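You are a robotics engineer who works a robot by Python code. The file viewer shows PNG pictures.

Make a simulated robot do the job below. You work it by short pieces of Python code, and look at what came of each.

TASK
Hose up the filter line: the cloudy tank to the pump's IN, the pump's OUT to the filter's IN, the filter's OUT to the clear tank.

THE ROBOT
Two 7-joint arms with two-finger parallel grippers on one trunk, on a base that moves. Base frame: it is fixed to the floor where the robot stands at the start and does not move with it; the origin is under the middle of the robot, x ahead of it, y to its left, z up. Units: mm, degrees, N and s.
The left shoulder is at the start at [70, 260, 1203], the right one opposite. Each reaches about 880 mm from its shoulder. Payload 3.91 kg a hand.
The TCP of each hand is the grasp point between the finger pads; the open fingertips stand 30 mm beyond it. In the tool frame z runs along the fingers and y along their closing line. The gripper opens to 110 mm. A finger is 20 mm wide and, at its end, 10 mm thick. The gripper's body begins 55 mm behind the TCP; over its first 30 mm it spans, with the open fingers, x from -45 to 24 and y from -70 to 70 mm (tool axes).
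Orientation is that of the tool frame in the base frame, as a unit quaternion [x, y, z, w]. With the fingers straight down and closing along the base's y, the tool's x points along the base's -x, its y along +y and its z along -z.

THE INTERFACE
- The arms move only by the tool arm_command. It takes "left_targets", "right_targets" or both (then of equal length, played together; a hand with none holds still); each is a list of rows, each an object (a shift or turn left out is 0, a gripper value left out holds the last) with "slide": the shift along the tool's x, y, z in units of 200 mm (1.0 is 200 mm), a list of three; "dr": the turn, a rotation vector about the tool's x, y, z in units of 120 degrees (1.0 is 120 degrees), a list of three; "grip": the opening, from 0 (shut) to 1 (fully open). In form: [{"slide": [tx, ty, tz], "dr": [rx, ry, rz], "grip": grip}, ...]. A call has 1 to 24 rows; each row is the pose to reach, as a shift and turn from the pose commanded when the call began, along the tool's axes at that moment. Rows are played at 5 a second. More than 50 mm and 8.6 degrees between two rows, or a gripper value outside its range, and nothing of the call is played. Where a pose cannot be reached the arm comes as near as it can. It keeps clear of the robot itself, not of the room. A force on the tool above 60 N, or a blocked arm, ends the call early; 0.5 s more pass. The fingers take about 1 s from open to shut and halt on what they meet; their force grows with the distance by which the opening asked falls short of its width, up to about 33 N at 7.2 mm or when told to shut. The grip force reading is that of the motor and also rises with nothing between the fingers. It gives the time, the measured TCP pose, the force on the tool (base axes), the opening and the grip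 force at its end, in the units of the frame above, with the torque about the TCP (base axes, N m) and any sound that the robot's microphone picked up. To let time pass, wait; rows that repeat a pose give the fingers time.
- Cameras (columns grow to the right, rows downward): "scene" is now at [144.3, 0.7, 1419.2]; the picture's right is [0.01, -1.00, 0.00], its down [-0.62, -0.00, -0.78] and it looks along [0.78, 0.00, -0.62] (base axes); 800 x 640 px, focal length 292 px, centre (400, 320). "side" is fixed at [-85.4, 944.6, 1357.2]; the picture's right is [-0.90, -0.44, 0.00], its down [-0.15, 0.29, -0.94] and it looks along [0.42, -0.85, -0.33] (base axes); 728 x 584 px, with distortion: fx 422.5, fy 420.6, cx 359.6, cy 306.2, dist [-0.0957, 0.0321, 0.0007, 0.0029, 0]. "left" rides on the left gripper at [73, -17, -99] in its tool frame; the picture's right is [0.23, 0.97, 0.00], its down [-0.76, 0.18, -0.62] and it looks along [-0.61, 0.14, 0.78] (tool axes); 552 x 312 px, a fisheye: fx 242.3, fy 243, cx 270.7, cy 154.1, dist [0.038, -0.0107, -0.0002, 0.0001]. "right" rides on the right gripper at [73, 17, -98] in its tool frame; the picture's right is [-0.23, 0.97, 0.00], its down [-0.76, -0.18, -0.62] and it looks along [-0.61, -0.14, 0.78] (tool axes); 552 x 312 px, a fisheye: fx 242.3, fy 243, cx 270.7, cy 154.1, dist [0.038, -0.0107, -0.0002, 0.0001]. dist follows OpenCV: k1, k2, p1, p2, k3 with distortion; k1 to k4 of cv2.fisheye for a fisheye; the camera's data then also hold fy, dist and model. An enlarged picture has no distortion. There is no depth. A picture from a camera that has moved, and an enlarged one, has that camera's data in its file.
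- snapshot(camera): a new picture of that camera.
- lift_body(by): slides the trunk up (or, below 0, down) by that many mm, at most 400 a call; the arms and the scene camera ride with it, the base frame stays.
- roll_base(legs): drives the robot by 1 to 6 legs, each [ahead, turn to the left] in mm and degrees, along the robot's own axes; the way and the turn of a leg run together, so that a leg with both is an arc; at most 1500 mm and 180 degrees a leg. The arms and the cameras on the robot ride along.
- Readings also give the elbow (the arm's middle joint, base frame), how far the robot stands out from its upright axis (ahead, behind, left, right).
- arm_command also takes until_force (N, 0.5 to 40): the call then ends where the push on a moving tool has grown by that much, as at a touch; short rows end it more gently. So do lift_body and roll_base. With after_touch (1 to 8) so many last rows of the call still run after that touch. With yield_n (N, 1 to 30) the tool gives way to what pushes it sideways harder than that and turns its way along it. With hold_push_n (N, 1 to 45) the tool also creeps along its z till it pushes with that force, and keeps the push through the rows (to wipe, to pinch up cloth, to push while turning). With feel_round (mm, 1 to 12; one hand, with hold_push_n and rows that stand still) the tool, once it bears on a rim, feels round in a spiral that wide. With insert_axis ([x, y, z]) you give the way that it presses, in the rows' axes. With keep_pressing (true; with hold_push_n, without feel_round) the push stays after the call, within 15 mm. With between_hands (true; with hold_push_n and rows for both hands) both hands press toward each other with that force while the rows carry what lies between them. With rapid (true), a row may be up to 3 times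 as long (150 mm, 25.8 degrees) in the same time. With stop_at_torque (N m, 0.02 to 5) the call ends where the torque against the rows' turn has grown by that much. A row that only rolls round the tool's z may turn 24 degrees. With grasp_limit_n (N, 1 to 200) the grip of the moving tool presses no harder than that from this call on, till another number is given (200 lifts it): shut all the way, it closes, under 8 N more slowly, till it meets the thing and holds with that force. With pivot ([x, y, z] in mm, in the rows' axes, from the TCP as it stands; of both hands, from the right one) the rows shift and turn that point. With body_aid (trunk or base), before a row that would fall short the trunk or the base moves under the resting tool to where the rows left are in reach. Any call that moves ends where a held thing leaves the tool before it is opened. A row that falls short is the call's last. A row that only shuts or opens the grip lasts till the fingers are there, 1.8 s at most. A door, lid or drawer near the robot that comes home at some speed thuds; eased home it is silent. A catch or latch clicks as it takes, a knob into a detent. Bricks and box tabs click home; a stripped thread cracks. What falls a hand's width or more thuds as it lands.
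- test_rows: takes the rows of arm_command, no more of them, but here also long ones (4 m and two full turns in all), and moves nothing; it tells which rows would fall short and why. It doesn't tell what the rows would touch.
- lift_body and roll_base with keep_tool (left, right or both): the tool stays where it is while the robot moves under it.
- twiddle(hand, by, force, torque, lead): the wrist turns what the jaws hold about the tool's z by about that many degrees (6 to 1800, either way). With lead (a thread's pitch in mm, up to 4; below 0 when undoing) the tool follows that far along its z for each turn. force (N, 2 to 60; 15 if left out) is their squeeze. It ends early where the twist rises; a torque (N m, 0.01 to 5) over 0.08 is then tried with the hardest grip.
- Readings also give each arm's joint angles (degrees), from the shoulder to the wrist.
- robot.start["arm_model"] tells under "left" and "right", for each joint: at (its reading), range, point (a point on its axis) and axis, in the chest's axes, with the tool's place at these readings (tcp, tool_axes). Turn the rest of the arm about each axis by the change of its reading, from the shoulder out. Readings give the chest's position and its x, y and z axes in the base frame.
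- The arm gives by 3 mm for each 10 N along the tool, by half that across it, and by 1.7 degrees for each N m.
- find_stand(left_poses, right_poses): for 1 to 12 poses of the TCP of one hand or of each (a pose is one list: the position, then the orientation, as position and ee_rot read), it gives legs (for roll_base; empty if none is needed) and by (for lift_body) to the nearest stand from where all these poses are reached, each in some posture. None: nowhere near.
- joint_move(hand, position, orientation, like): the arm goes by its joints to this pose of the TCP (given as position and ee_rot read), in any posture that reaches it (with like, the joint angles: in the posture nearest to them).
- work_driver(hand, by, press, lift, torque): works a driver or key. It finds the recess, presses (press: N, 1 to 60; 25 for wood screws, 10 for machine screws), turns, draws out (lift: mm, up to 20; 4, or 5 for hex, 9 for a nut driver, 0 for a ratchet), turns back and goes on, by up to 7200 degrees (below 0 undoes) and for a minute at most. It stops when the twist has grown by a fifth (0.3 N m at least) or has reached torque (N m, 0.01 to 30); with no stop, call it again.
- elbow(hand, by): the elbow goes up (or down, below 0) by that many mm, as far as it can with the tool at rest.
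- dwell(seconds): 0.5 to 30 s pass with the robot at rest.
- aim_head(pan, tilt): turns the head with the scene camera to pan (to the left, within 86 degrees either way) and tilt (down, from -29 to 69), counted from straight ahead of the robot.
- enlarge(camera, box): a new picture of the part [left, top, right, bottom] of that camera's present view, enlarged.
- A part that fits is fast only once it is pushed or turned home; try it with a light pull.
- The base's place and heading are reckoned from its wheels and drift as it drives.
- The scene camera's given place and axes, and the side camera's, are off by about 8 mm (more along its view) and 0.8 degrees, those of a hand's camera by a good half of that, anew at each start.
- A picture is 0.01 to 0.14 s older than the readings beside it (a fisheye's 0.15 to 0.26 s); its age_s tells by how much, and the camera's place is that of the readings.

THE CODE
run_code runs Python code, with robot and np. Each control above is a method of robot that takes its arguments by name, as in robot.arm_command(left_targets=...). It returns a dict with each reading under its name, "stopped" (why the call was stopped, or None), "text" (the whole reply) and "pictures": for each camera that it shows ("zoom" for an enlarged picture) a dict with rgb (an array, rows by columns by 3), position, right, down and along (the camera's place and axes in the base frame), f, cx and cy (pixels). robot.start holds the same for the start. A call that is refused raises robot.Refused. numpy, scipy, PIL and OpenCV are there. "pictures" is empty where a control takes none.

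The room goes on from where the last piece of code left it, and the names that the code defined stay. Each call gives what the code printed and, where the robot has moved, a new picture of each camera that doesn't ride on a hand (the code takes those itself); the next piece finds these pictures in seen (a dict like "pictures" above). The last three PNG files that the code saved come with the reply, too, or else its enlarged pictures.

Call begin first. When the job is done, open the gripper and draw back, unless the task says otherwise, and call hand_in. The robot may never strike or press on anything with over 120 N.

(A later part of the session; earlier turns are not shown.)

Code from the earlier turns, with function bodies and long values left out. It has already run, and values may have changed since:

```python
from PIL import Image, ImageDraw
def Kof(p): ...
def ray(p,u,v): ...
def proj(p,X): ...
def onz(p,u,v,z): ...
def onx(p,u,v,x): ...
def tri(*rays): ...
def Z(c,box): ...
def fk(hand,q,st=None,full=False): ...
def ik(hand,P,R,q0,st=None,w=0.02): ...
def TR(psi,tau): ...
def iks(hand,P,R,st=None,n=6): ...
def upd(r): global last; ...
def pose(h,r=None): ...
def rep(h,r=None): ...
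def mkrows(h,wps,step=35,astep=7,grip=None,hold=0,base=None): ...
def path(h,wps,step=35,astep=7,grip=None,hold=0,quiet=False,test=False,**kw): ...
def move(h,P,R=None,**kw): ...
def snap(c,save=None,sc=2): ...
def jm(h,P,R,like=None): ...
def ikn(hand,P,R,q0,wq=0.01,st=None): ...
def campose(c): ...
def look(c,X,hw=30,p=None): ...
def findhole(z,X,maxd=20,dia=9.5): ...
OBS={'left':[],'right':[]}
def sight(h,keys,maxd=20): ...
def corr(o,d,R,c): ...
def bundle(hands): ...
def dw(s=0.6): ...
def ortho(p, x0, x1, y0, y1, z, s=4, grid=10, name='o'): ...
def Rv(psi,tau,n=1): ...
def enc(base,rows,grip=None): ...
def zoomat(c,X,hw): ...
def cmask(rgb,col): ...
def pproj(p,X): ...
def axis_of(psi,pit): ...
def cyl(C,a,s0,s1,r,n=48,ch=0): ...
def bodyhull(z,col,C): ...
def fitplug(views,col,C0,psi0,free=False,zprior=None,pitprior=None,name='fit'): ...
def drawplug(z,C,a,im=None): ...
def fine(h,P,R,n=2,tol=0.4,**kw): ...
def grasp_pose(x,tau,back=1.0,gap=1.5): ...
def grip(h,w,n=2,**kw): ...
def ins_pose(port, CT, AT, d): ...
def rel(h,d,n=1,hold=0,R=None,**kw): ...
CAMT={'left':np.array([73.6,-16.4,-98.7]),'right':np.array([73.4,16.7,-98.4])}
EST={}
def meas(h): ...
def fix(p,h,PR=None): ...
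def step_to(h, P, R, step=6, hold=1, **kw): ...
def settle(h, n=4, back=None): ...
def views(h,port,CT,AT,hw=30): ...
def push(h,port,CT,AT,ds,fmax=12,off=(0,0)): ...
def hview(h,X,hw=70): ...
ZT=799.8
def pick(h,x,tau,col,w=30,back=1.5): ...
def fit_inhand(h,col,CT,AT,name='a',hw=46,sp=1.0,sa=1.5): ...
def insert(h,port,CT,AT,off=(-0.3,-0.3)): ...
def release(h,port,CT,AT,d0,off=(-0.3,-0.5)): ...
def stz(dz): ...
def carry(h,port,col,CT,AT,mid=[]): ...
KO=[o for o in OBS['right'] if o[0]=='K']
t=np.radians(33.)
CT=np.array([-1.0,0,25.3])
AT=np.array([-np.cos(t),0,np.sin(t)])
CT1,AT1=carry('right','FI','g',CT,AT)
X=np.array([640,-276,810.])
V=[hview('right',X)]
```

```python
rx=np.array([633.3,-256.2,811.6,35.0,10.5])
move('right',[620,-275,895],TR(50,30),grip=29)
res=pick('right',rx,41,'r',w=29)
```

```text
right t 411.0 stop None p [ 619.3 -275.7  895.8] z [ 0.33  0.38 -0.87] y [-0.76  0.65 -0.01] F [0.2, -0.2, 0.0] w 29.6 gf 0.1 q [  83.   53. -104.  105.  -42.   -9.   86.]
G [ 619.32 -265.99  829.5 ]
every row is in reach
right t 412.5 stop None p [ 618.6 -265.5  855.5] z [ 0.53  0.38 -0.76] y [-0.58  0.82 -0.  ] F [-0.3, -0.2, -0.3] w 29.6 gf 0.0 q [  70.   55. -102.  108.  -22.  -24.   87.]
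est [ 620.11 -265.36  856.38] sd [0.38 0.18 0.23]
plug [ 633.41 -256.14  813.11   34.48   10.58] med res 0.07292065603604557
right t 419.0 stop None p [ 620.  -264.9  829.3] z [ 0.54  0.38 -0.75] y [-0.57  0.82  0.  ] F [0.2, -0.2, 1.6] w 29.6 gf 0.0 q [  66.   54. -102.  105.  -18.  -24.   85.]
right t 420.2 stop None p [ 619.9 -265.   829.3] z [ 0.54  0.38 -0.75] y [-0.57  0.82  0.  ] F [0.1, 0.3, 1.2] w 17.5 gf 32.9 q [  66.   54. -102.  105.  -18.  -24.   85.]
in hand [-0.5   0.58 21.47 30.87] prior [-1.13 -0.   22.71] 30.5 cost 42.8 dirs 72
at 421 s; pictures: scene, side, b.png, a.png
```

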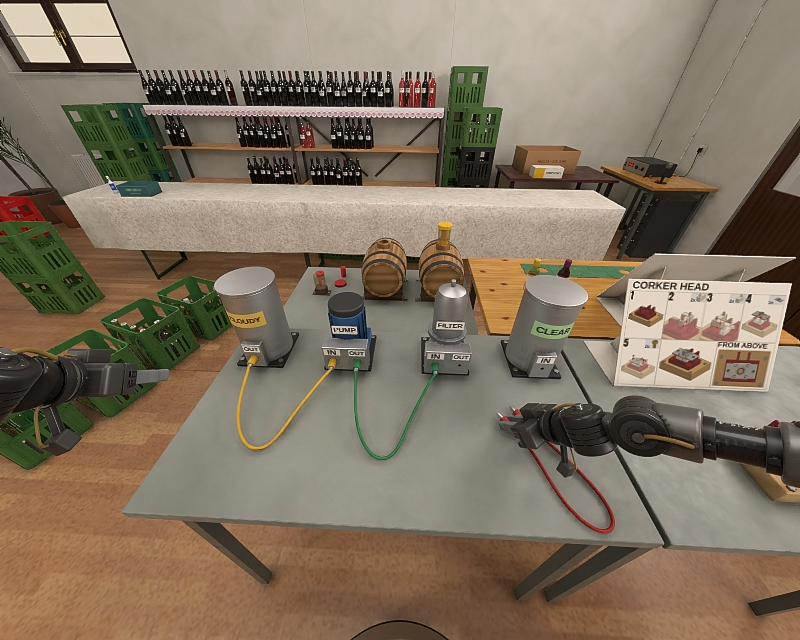

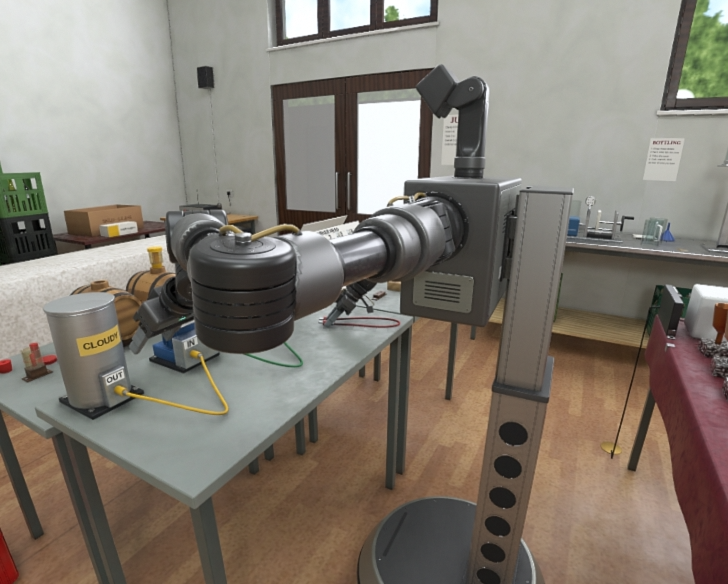

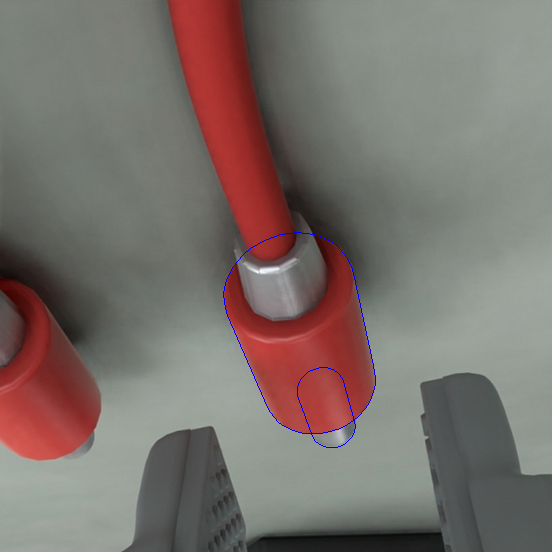

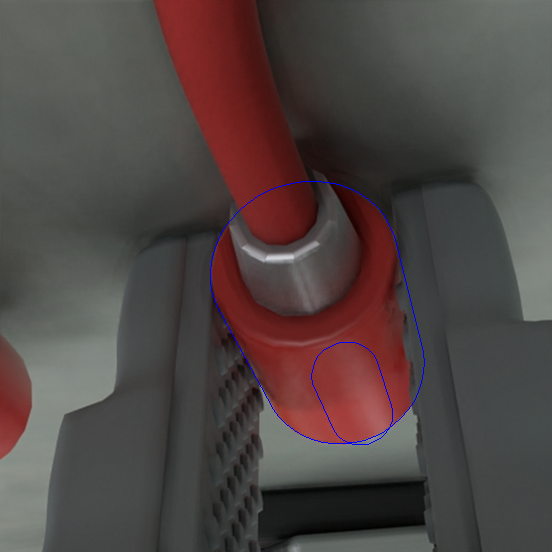

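```python
t=np.radians(30.7);CT=np.array([-0.9,0,22.5]);AT=np.array([-np.cos(t),0,np.sin(t)])
CT1,AT1=carry('right','FO','r',CT,AT,mid=[([660,-195,872],TR(10,33))])
```

```text
every row is in reach
right t 424.8 stop None p [ 726.3 -157.8  870.5] z [ 0.51 -0.02 -0.86] y [0.04 1.   0.  ] F [0.1, 0.6, -0.5] w 17.5 gf 32.9 q [ 78.  21. -97.  82. -61. -36. 146.]
est [ 725.83 -157.05  870.23] sd [0.5  0.28 0.25]
in hand [-0.28  0.58 21.25 31.58] prior [-0.9  0.  22.5] 30.7 cost 40.9 dirs 72
tip depth -12.0 lateral -0.0 up 0.0
at 432 s; pictures: scene, side, a.png, v.png
```

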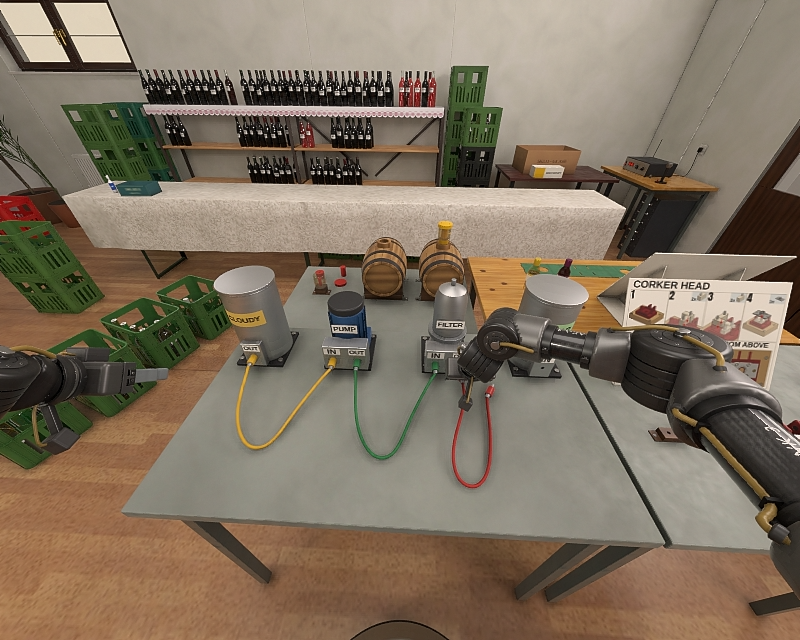

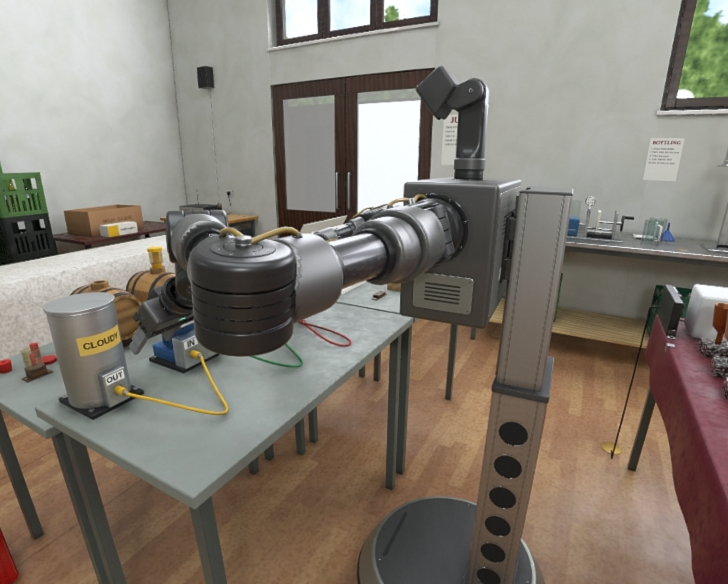

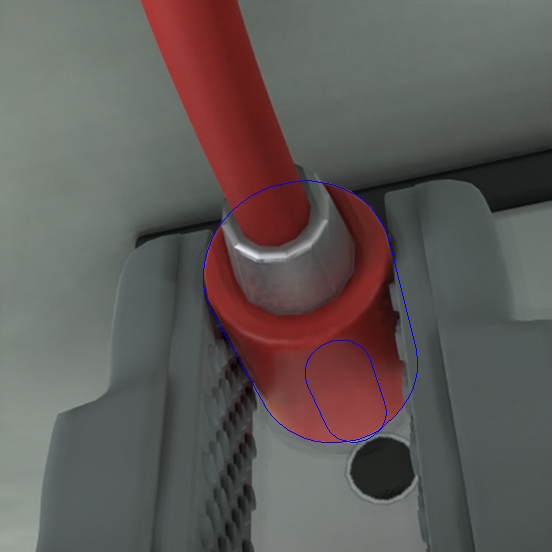

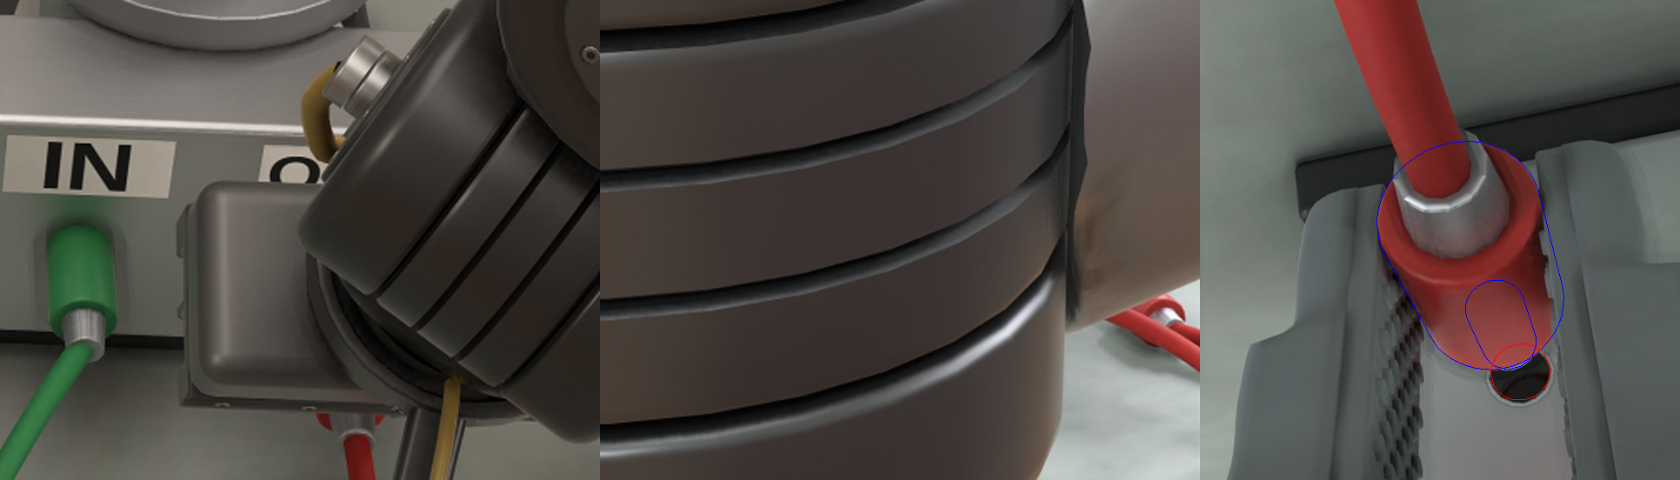

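```python
insert('right','FO',CT1,AT1,off=(-0.3,-0.1))
views('right','FO',CT1,AT1)
```

```text
cmd -3.0 meas d -3.9 lat 0.1 up -1.1  F ax 0.3 lat -0.1 z -0.4 [-0.01, -0.01, 0.0] 17.5 None []
cmd 0.0 meas d -0.6 lat -0.5 up 0.4  F ax -0.7 lat 0.2 z -0.2 [0.03, 0.0, 0.0] 17.5 None []
cmd 2.0 meas d 2.1 lat 0.1 up 0.3  F ax -0.2 lat 0.1 z -0.6 [-0.03, -0.03, -0.01] 17.5 None []
cmd 4.0 meas d 3.6 lat 0.8 up -0.5  F ax -1.3 lat -0.4 z -1.3 [0.0, 0.11, -0.02] 17.5 None []
cmd 6.0 meas d 4.9 lat -0.3 up 0.3  F ax -3.9 lat -1.1 z -0.5 [-0.05, 0.04, -0.05] 17.5 None []
cmd 8.0 meas d 7.6 lat -0.7 up 0.3  F ax -3.6 lat -1.7 z -0.4 [-0.06, 0.02, -0.07] 17.5 None []
cmd 10.0 meas d 9.4 lat -0.9 up -0.4  F ax -3.6 lat -1.1 z -0.3 [-0.06, 0.07, -0.05] 17.5 None []
cmd 12.0 meas d 9.3 lat 0.4 up 0.0  F ax -6.0 lat -1.6 z -0.3 [-0.02, 0.09, -0.08] 17.5 None []
cmd 14.0 meas d 11.0 lat 0.1 up 0.2  F ax -9.1 lat -1.9 z -0.4 [-0.07, 0.15, -0.07] 17.5 None []
cmd 16.0 meas d 11.6 lat -0.8 up -0.1  F ax -11.3 lat -1.7 z -0.3 [-0.01, 0.21, -0.07] 17.5 None []
cmd 17.5 meas d 12.5 lat 0.5 up -0.0  F ax -13.6 lat -1.8 z 0.5 [-0.04, 0.25, -0.07] 17.5 None []
cmd 19.0 meas d 14.4 lat -0.7 up -0.1  F ax -9.9 lat -2.0 z -0.1 [-0.03, 0.19, -0.06] 17.5 None ['heard: snap']
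cmd 20.5 meas d 15.9 lat -0.7 up -0.2  F ax -11.7 lat -1.7 z -0.1 [-0.02, 0.19, -0.09] 17.5 None []
cmd 22.0 meas d 15.8 lat -0.3 up -0.3  F ax -14.3 lat -2.2 z 0.1 [-0.03, 0.31, -0.08] 17.5 None []
cmd 23.5 meas d 16.4 lat -0.6 up -0.3  F ax -18.7 lat -2.3 z 0.4 [-0.03, 0.43, -0.14] 17.5 None []
tip depth 23.5 lateral -0.3 up -0.1
at 447 s; pictures: scene, side, v.png
```

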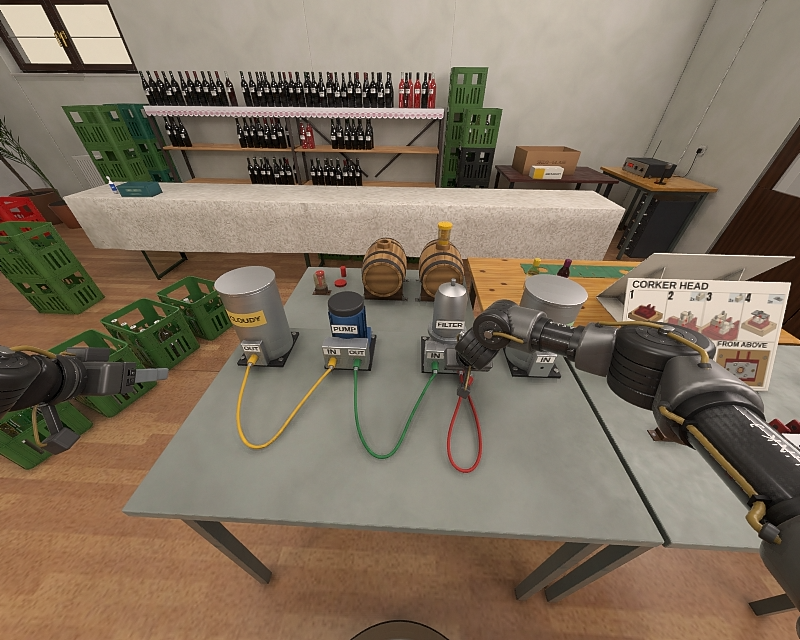

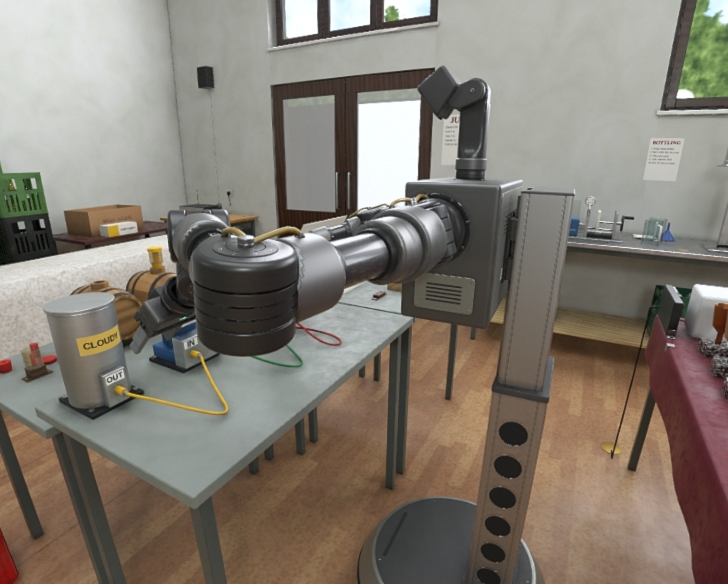

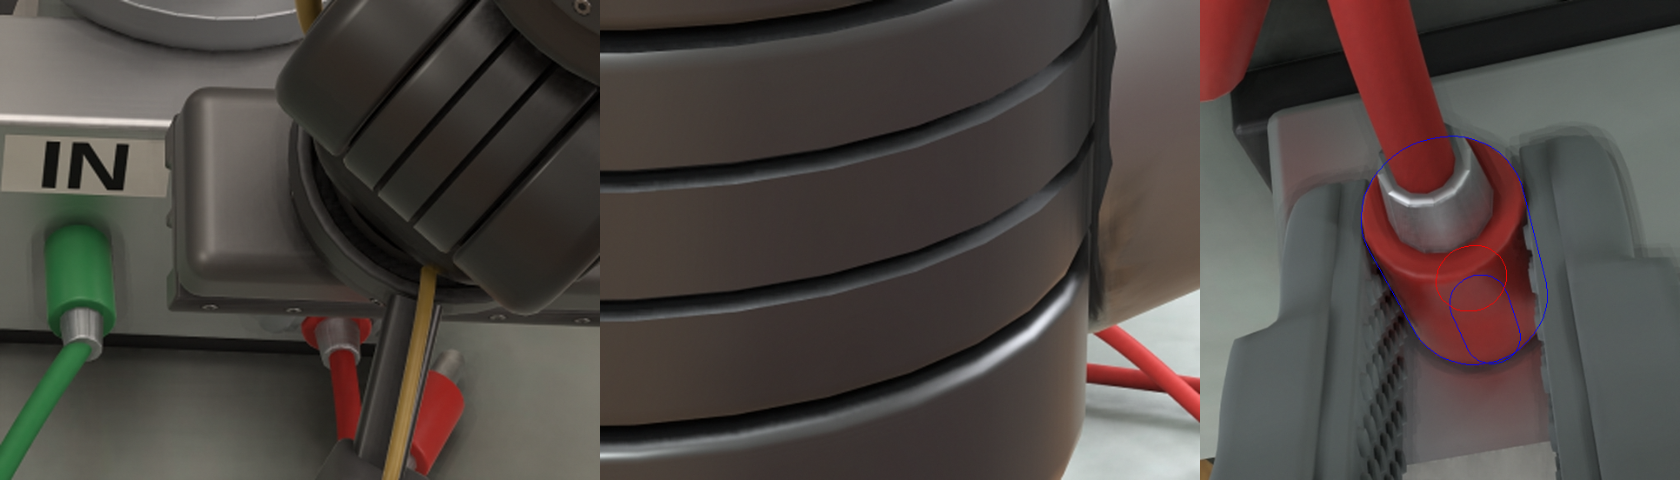

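```python
release('right','FO',CT1,AT1,15.4,off=(-0.6,-0.1))
X=np.array([760,-195,810.])
move('right',[660,-205,935],TR(0,12),grip=70)
V=[hview('right',X)]
p=fix(snap('right'),'right');ortho(p,560,820,-300,-80,806,s=3.5,grid=20,name='o')
move('right',[680,-235,925],TR(70,15))
V.append(hview('right',X))
p=fix(snap('right'),'right');ortho(p,560,820,-300,-80,806,s=3.5,grid=20,name='o2')
Image.fromarray(np.concatenate([v['rgb'] for v in V],1)).save('a.png')
```

```text
cmd 18.4 meas d 16.4 lat -0.5 up -0.5  F ax -7.6 lat -0.2 z -0.6 [-0.01, 0.3, -0.08] 17.5 None []
cmd 15.4 meas d 16.0 lat -0.6 up -0.1  F ax -1.4 lat -0.3 z -2.6 [0.0, 0.21, -0.05] 17.5 None []
cmd 14.2 meas d 15.7 lat -0.4 up -0.4  F ax 1.3 lat -0.0 z -2.5 [-0.01, 0.11, -0.05] 17.5 None []
cmd 13.2 meas d 16.1 lat -0.9 up -0.5  F ax 4.4 lat 0.3 z -1.9 [0.0, -0.01, -0.02] 17.5 None []
cmd 15.4 meas d 16.1 lat -0.9 up -0.2  F ax -0.4 lat -0.1 z -1.5 [0.01, 0.1, -0.01] 17.5 None []
right t 453.2 stop None p [ 763.3 -158.2  868.6] z [ 0.52 -0.02 -0.85] y [0.03 1.   0.  ] F [0.3, -0.5, -0.4] w 32.3 gf 0.0 q [ 78.  18. -96.  72. -56. -33. 138.]
right t 454.8 stop None p [ 729.6 -158.2  908.2] z [ 0.52 -0.02 -0.85] y [0.03 1.   0.  ] F [-0.4, 0.7, -0.5] w 32.3 gf 0.0 q [ 82.  21. -94.  84. -66. -35. 149.]
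right t 456.2 stop None p [ 661.1 -203.3  933.5] z [ 0.21 -0.   -0.98] y [-0.01  1.   -0.  ] F [0.0, 0.6, 0.0] w 69.6 gf 0.1 q [  91.   27. -100.   92.  -75.  -11.  154.]
right t 459.4 stop None p [ 679.9 -235.9  927.3] z [ 0.09  0.25 -0.97] y [-0.94  0.34  0.  ] F [0.1, -0.2, 0.3] w 69.6 gf 0.1 q [  92.   33. -108.   82.  -60.    9.   71.]
at 460 s; pictures: scene, side, o.png, o2.png, a.png
```

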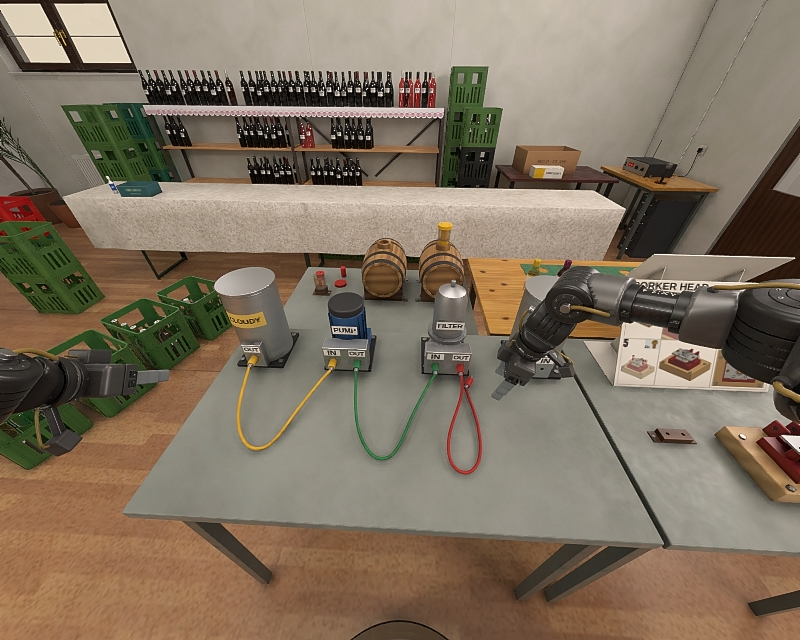

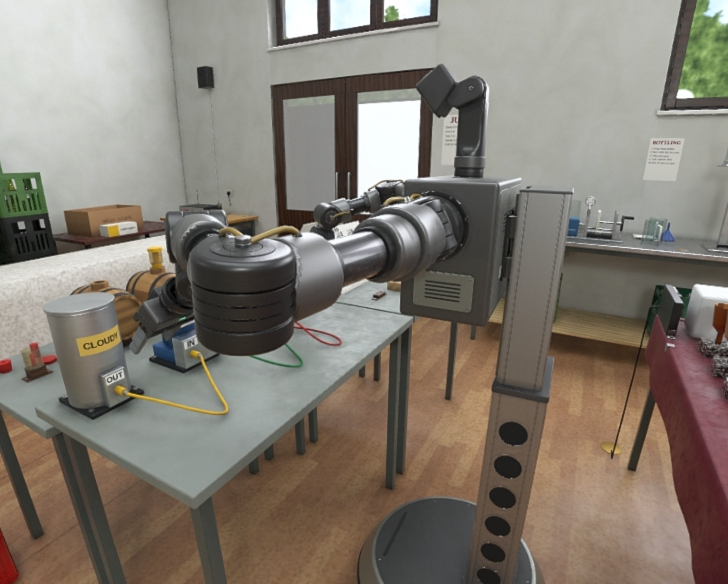

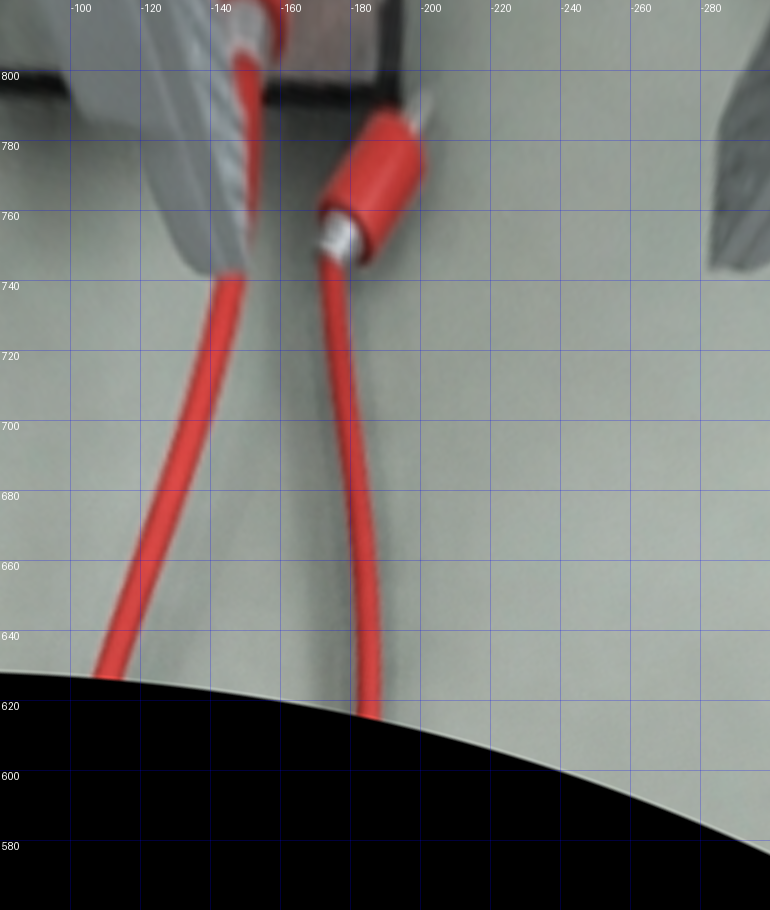

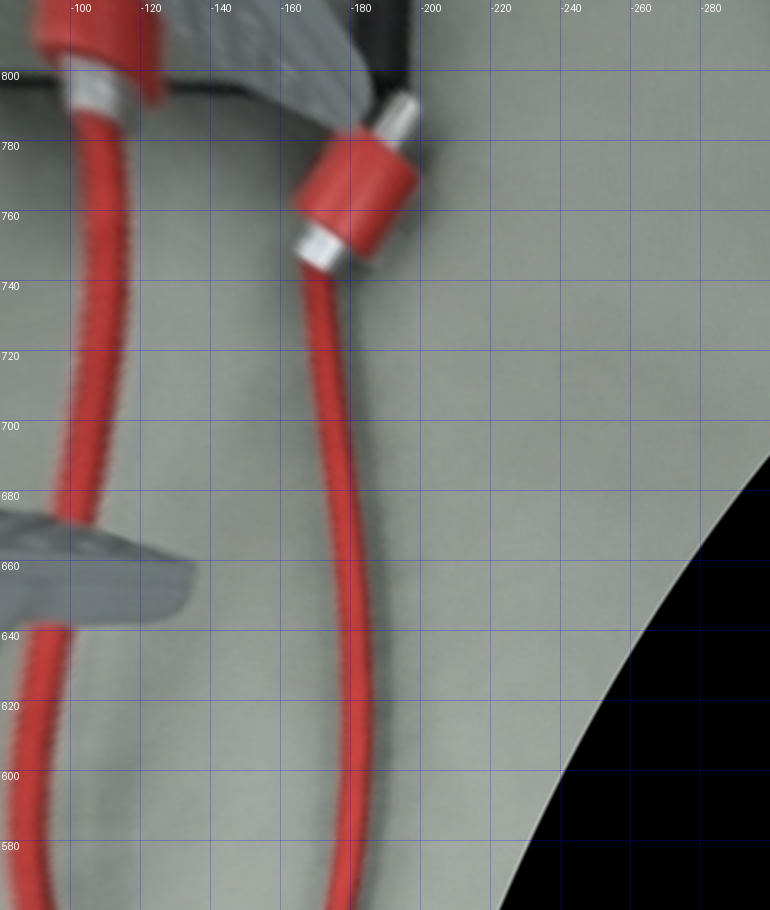

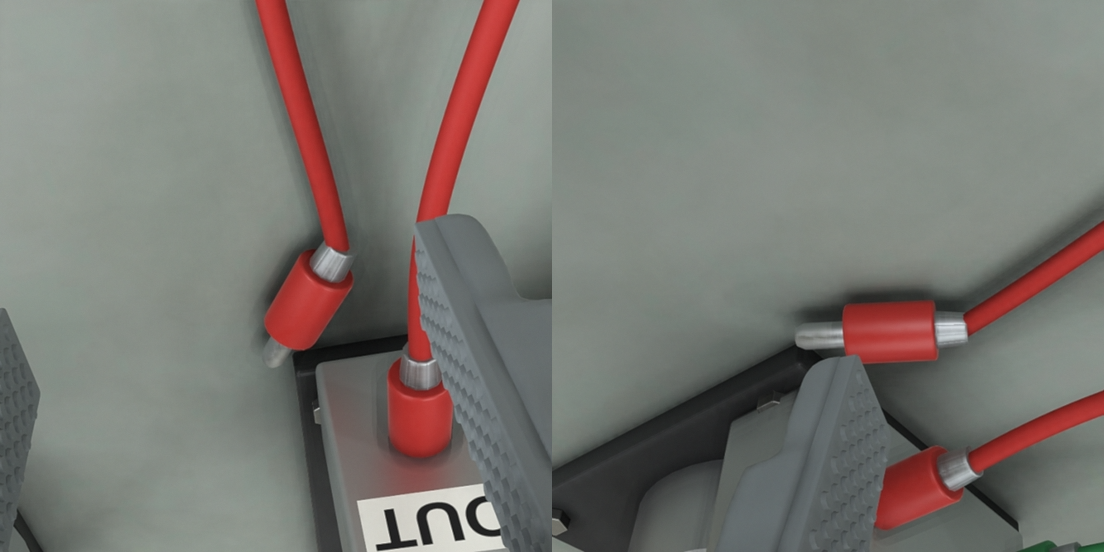

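```python
RG=TR(3,22);G=np.array([652,-185,ZT+31.5+2.0])
wps=[([660,-205,915],TR(20,20)),(G+[0,0,50],RG),(G,RG),([632,-192,836],RG),([630,-270,836],TR(-10,22)),([605,-282,835],TR(-15,22))]
r=path('right',wps,test=True)
if 'every row' in r['text']:
    path('right',wps[:2],grip=20,hold=3);settle('right',2,np.array([0,0,1.]))
    step_to('right',G+[0,0,25],RG);r=step_to('right',G,RG,step=4,until_force=4);rep('right')
    dw();snap('right','a')
    if not r['stopped']: grip('right',3,3);dw();snap('right','b')
```

```text
every row is in reach
right t 463.3 stop None p [ 651.7 -185.2  882.2] z [ 0.38  0.01 -0.93] y [-0.05  1.   -0.01] F [0.6, 0.2, 0.9] w 20.3 gf 0.0 q [  82.   28. -100.   98.  -68.  -29.  154.]
est [ 651.75 -185.39  882.42] sd [0.13 0.34 0.28]
right t 469.5 stop None p [ 651.2 -184.3  832.3] z [ 0.37  0.03 -0.93] y [-0.06  1.    0.01] F [0.1, 0.5, 0.4] w 20.3 gf 0.1 q [  77.   27. -102.   92.  -60.  -31.  147.]
right t 471.3 stop None p [ 651.3 -184.2  832.5] z [ 0.37  0.02 -0.93] y [-0.05  1.    0.  ] F [0.5, 0.7, 0.5] w 6.6 gf 14.2 q [  77.   27. -102.   92.  -60.  -31.  147.]
at 472 s; pictures: scene, side, a.png, b.png
```

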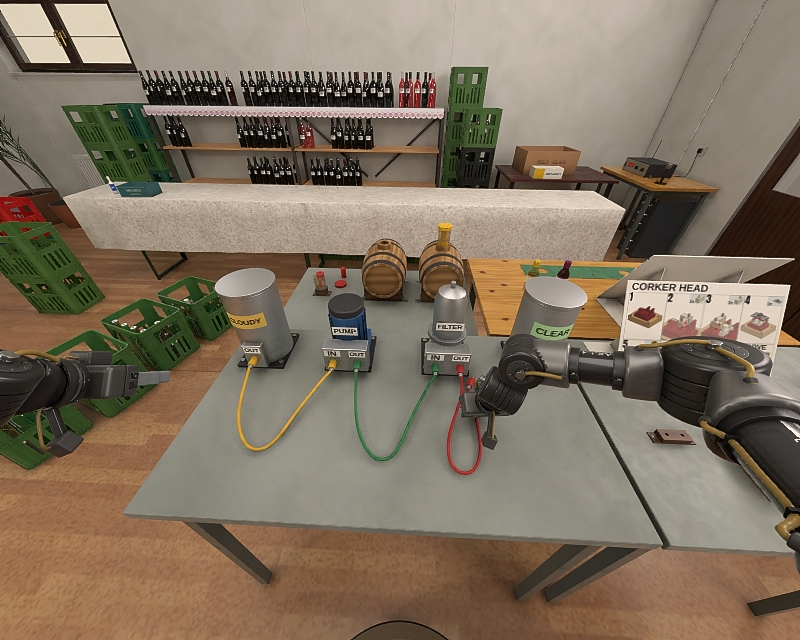

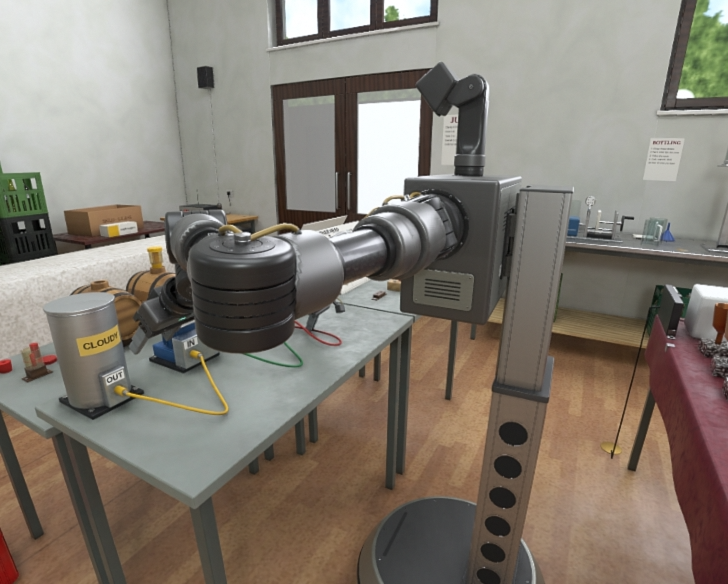

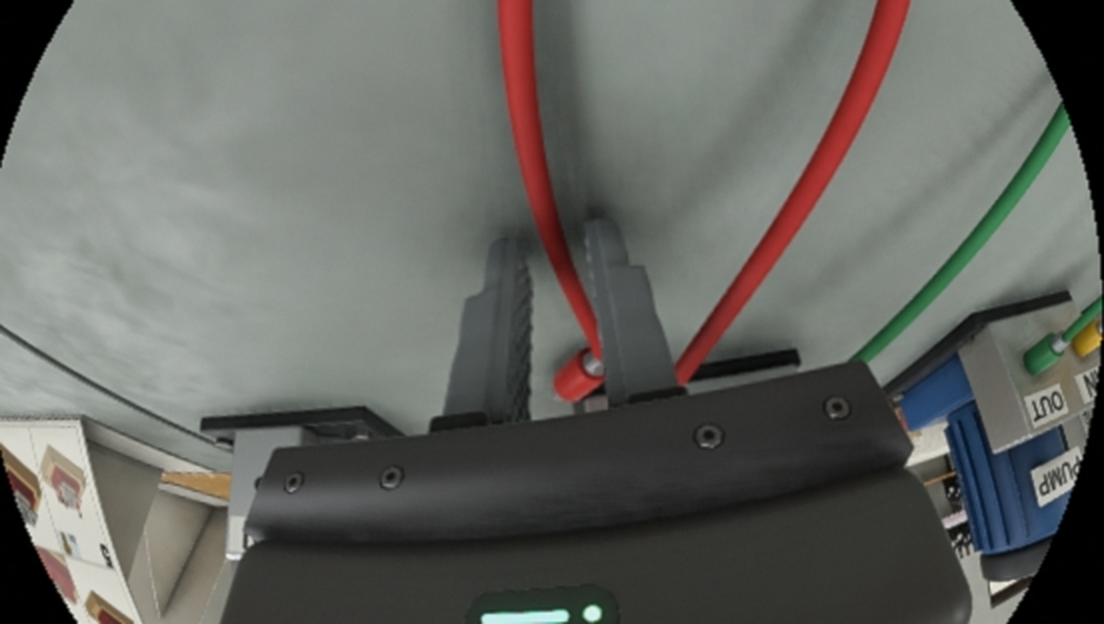

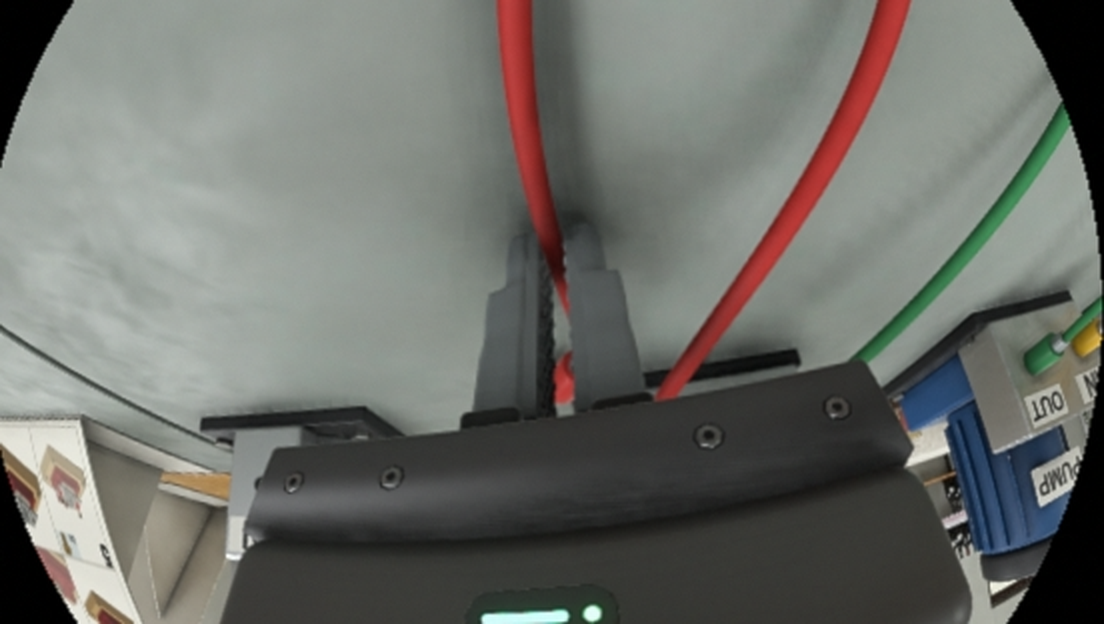

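```python
EST.pop('right')
wps=[([630,-192,834],RG),([622,-270,834],TR(-15,22)),([590,-280,833.5],TR(-20,22))]
path('right',wps,step=8,astep=4);dw();snap('right','b')
grip('right',24,2);P,R=pose('right');move('right',P+[0,0,70],R,step=12)
X=np.array([690,-305,810.])
move('right',[660,-300,910],TR(0,20),grip=70)
V=[hview('right',X)];Image.fromarray(V[0]['rgb']).save('a.png')
p=fix(snap('right'),'right');ortho(p,600,820,-420,-180,809,s=3.5,grid=20,name='o')
```

```text
right t 476.4 stop None p [ 590.2 -279.4  833.8] z [ 0.35 -0.13 -0.93] y [0.34 0.94 0.  ] F [0.3, -0.1, -0.5] w 6.6 gf 14.1 q [ 64.  38. -83. 105. -83. -43. 173.]
right t 478.2 stop None p [ 590.2 -279.6  833.7] z [ 0.35 -0.13 -0.93] y [0.34 0.94 0.  ] F [0.4, 0.3, 0.0] w 23.6 gf 0.0 q [ 64.  38. -83. 105. -83. -43. 173.]
right t 478.5 stop None p [ 590.2 -279.6  833.8] z [ 0.35 -0.13 -0.93] y [0.34 0.94 0.  ] F [0.6, 0.6, 0.1] w 23.6 gf 0.0 q [ 64.  38. -83. 105. -83. -43. 173.]
   >> right hand out of reach, approached as far as the arm can: row 1 (row 1: joint 5, 7 at its end (1 is at the shoulder); short by 12.0 mm and 0.0 degrees)
right t 480.4 stop None p [ 658.6 -300.9  909. ] z [ 0.34 -0.   -0.94] y [ 0.  1. -0.] F [0.9, 0.3, -0.9] w 69.6 gf 0.1 q [ 79.  42. -89.  97. -72. -25. 141.]
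at 481 s; pictures: scene, side, b.png, a.png, o.png
```

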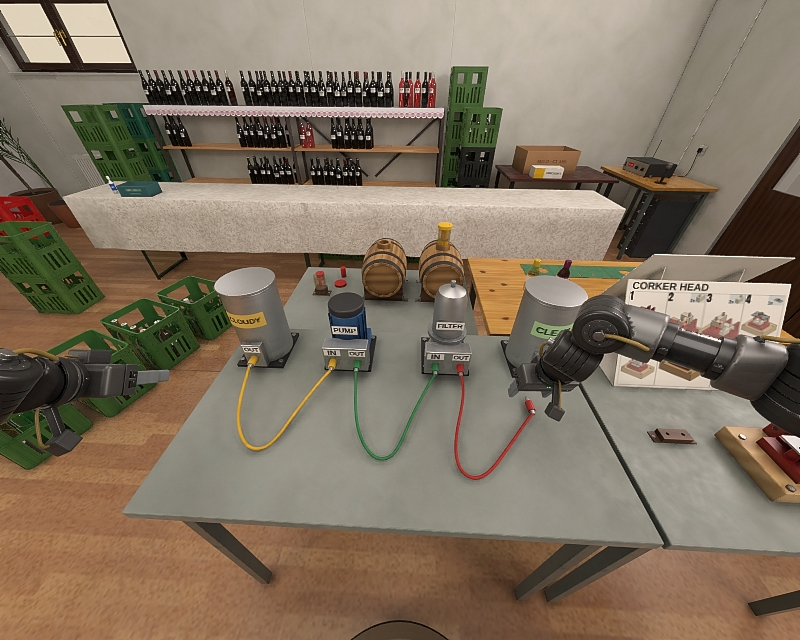

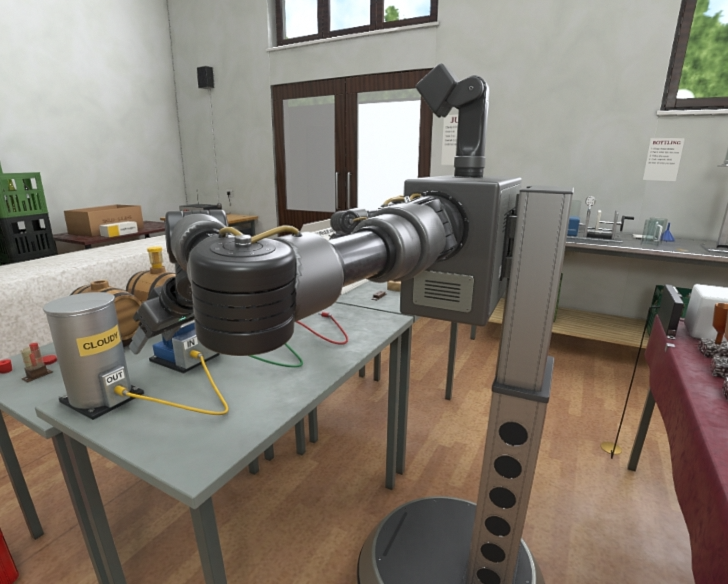

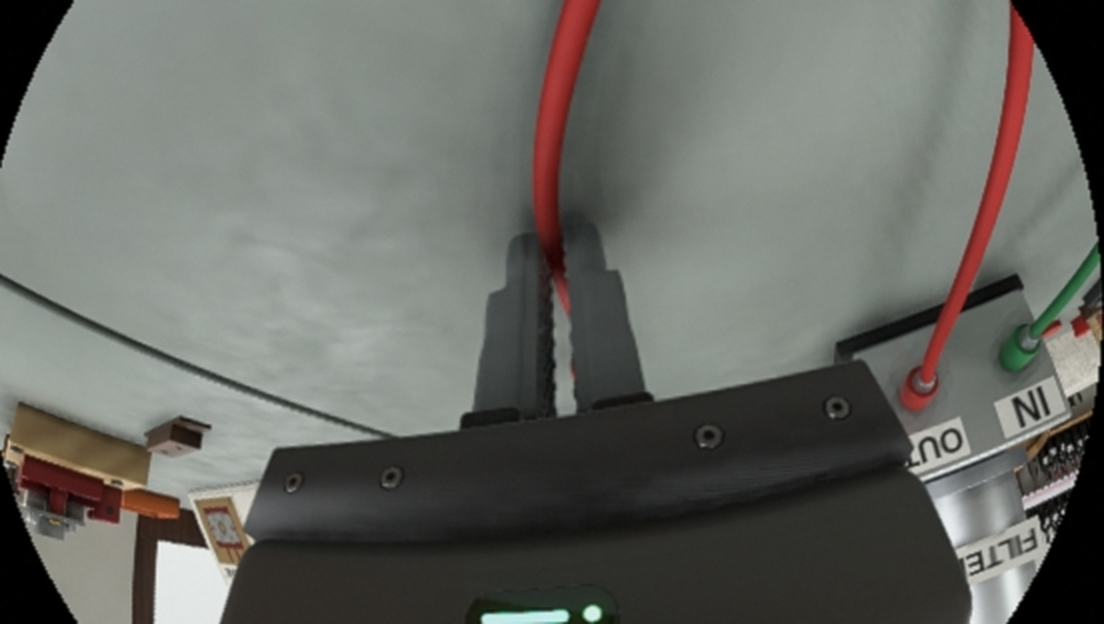

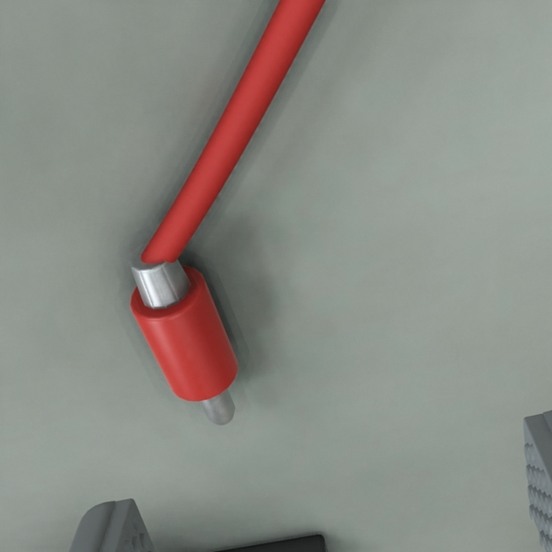

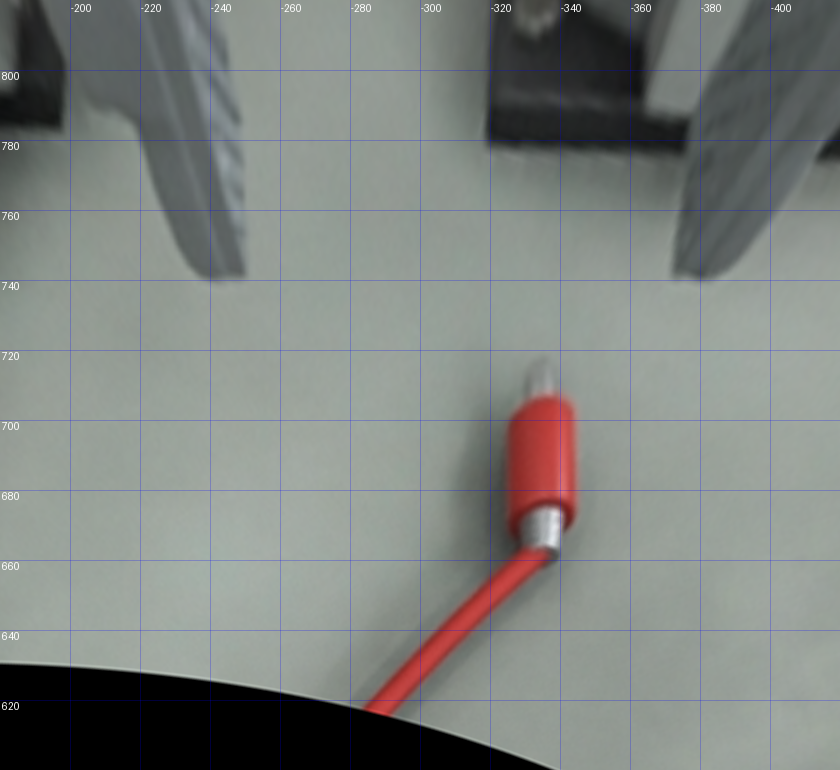

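```python
X=np.array([686,-334,810.])
move('right',[680,-345,895],TR(70,20))
V.append(hview('right',X))
r2=fitplug(V,'r',X,0,name='c')
rx=np.r_[r2[:2],809.8,r2[3],np.clip(r2[4],-1,1)]
move('right',[672,-338,890],TR(15,30),grip=30)
res=pick('right',rx,33,'r')
```

```text
right t 483.8 stop None p [ 681.3 -344.1  896.6] z [ 0.11  0.33 -0.94] y [-0.94  0.34  0.  ] F [-1.0, -0.5, 0.2] w 69.6 gf 0.0 q [  84.   44. -100.   73.  -60.   13.   51.]
plug [ 683.84 -333.65  810.91    0.68   -0.1 ] med res 0.15963318418491335
right t 486.9 stop None p [ 672.  -338.7  888.9] z [ 0.49  0.13 -0.86] y [-0.26  0.97 -0.  ] F [0.6, -0.5, 0.1] w 30.8 gf 0.0 q [ 72.  53. -87.  98. -51. -25. 109.]
G [ 668.64 -333.83  830.91]
every row is in reach
right t 488.4 stop None p [ 669.6 -334.2  857.6] z [ 0.54  0.   -0.84] y [-0.02  1.   -0.  ] F [0.2, 0.7, 0.0] w 30.8 gf 0.1 q [ 68.  50. -89.  98. -49. -37. 123.]
est [ 669.94 -334.37  858.22] sd [0.19 0.12 0.19]
plug [ 686.82 -334.95  809.81    1.69    0.33] med res 0.08356670829293034
right t 495.4 stop None p [ 671.1 -333.8  831.3] z [ 0.54  0.01 -0.84] y [-0.01  1.    0.  ] F [-0.4, -0.7, 0.6] w 30.8 gf 0.0 q [ 65.  49. -89.  96. -43. -38. 118.]
right t 496.4 stop None p [ 671.2 -333.7  831.2] z [ 0.54  0.01 -0.84] y [-0.01  1.    0.  ] F [-0.4, 0.2, -0.1] w 17.3 gf 32.9 q [ 65.  49. -89.  96. -43. -38. 118.]
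in hand [ 0.39  0.52 24.06 33.94] prior [-1.26  0.   25.97] 33.1 cost 24.6 dirs 48
at 497 s; pictures: scene, side, c.png, b.png, a.png
```

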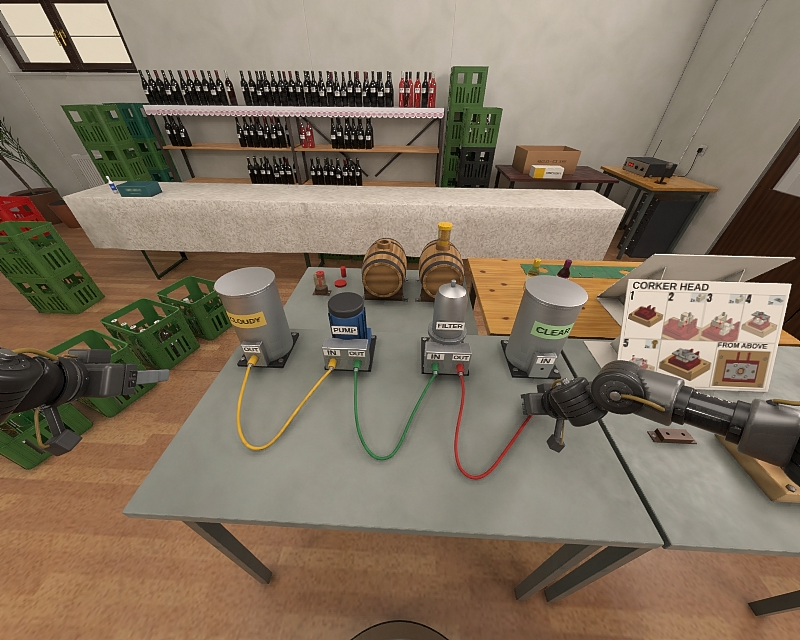

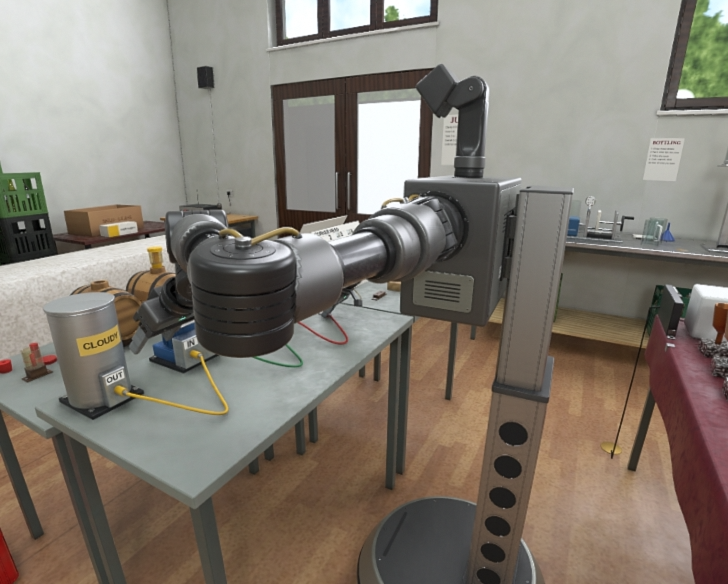

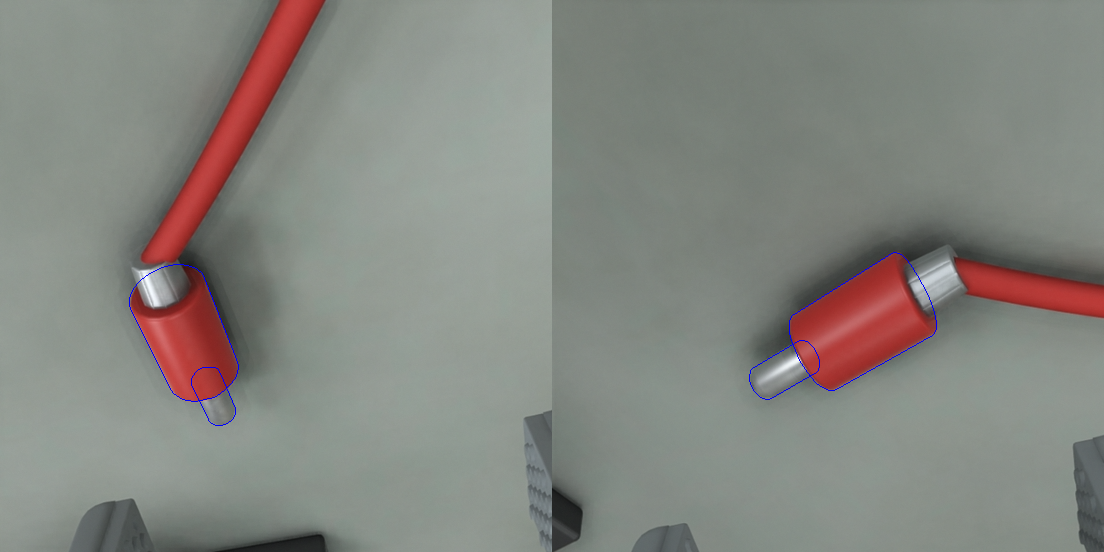

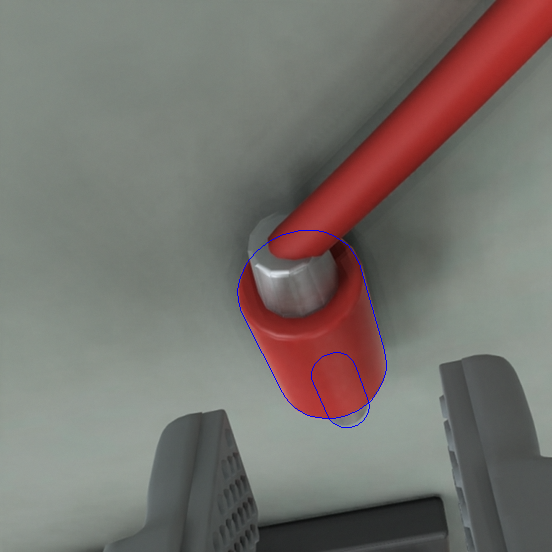

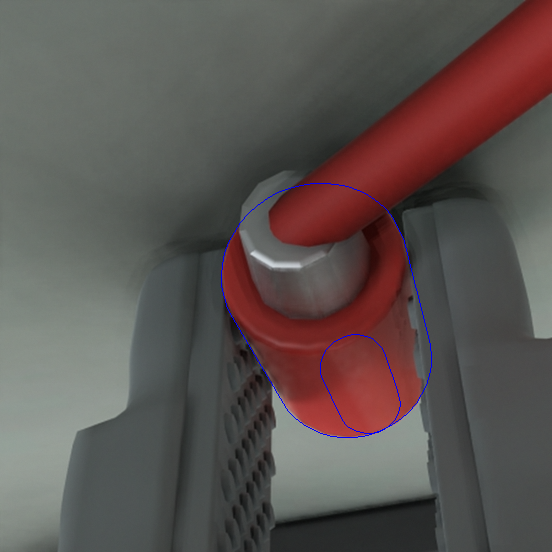

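```python
t=np.radians(33.3);CT=np.array([-0.6,0,25.3]);AT=np.array([-np.cos(t),0,np.sin(t)])
CT1,AT1=carry('right','K','r',CT,AT)
```

```text
every row is in reach
right t 499.4 stop None p [ 712.6 -385.3  872.3] z [ 0.55 -0.01 -0.83] y [0.03 1.   0.01] F [0.3, 0.5, -0.4] w 17.2 gf 32.6 q [ 69.  51. -86.  88. -46. -30. 116.]
est [ 712.3  -386.37  871.59] sd [0.35 0.28 0.56]
in hand [-0.1   0.37 24.66 33.15] prior [-0.6  0.  25.3] 33.3 cost 23.6 dirs 46
tip depth -12.0 lateral 0.0 up 0.0
at 506 s; pictures: scene, side, a.png, v.png
```

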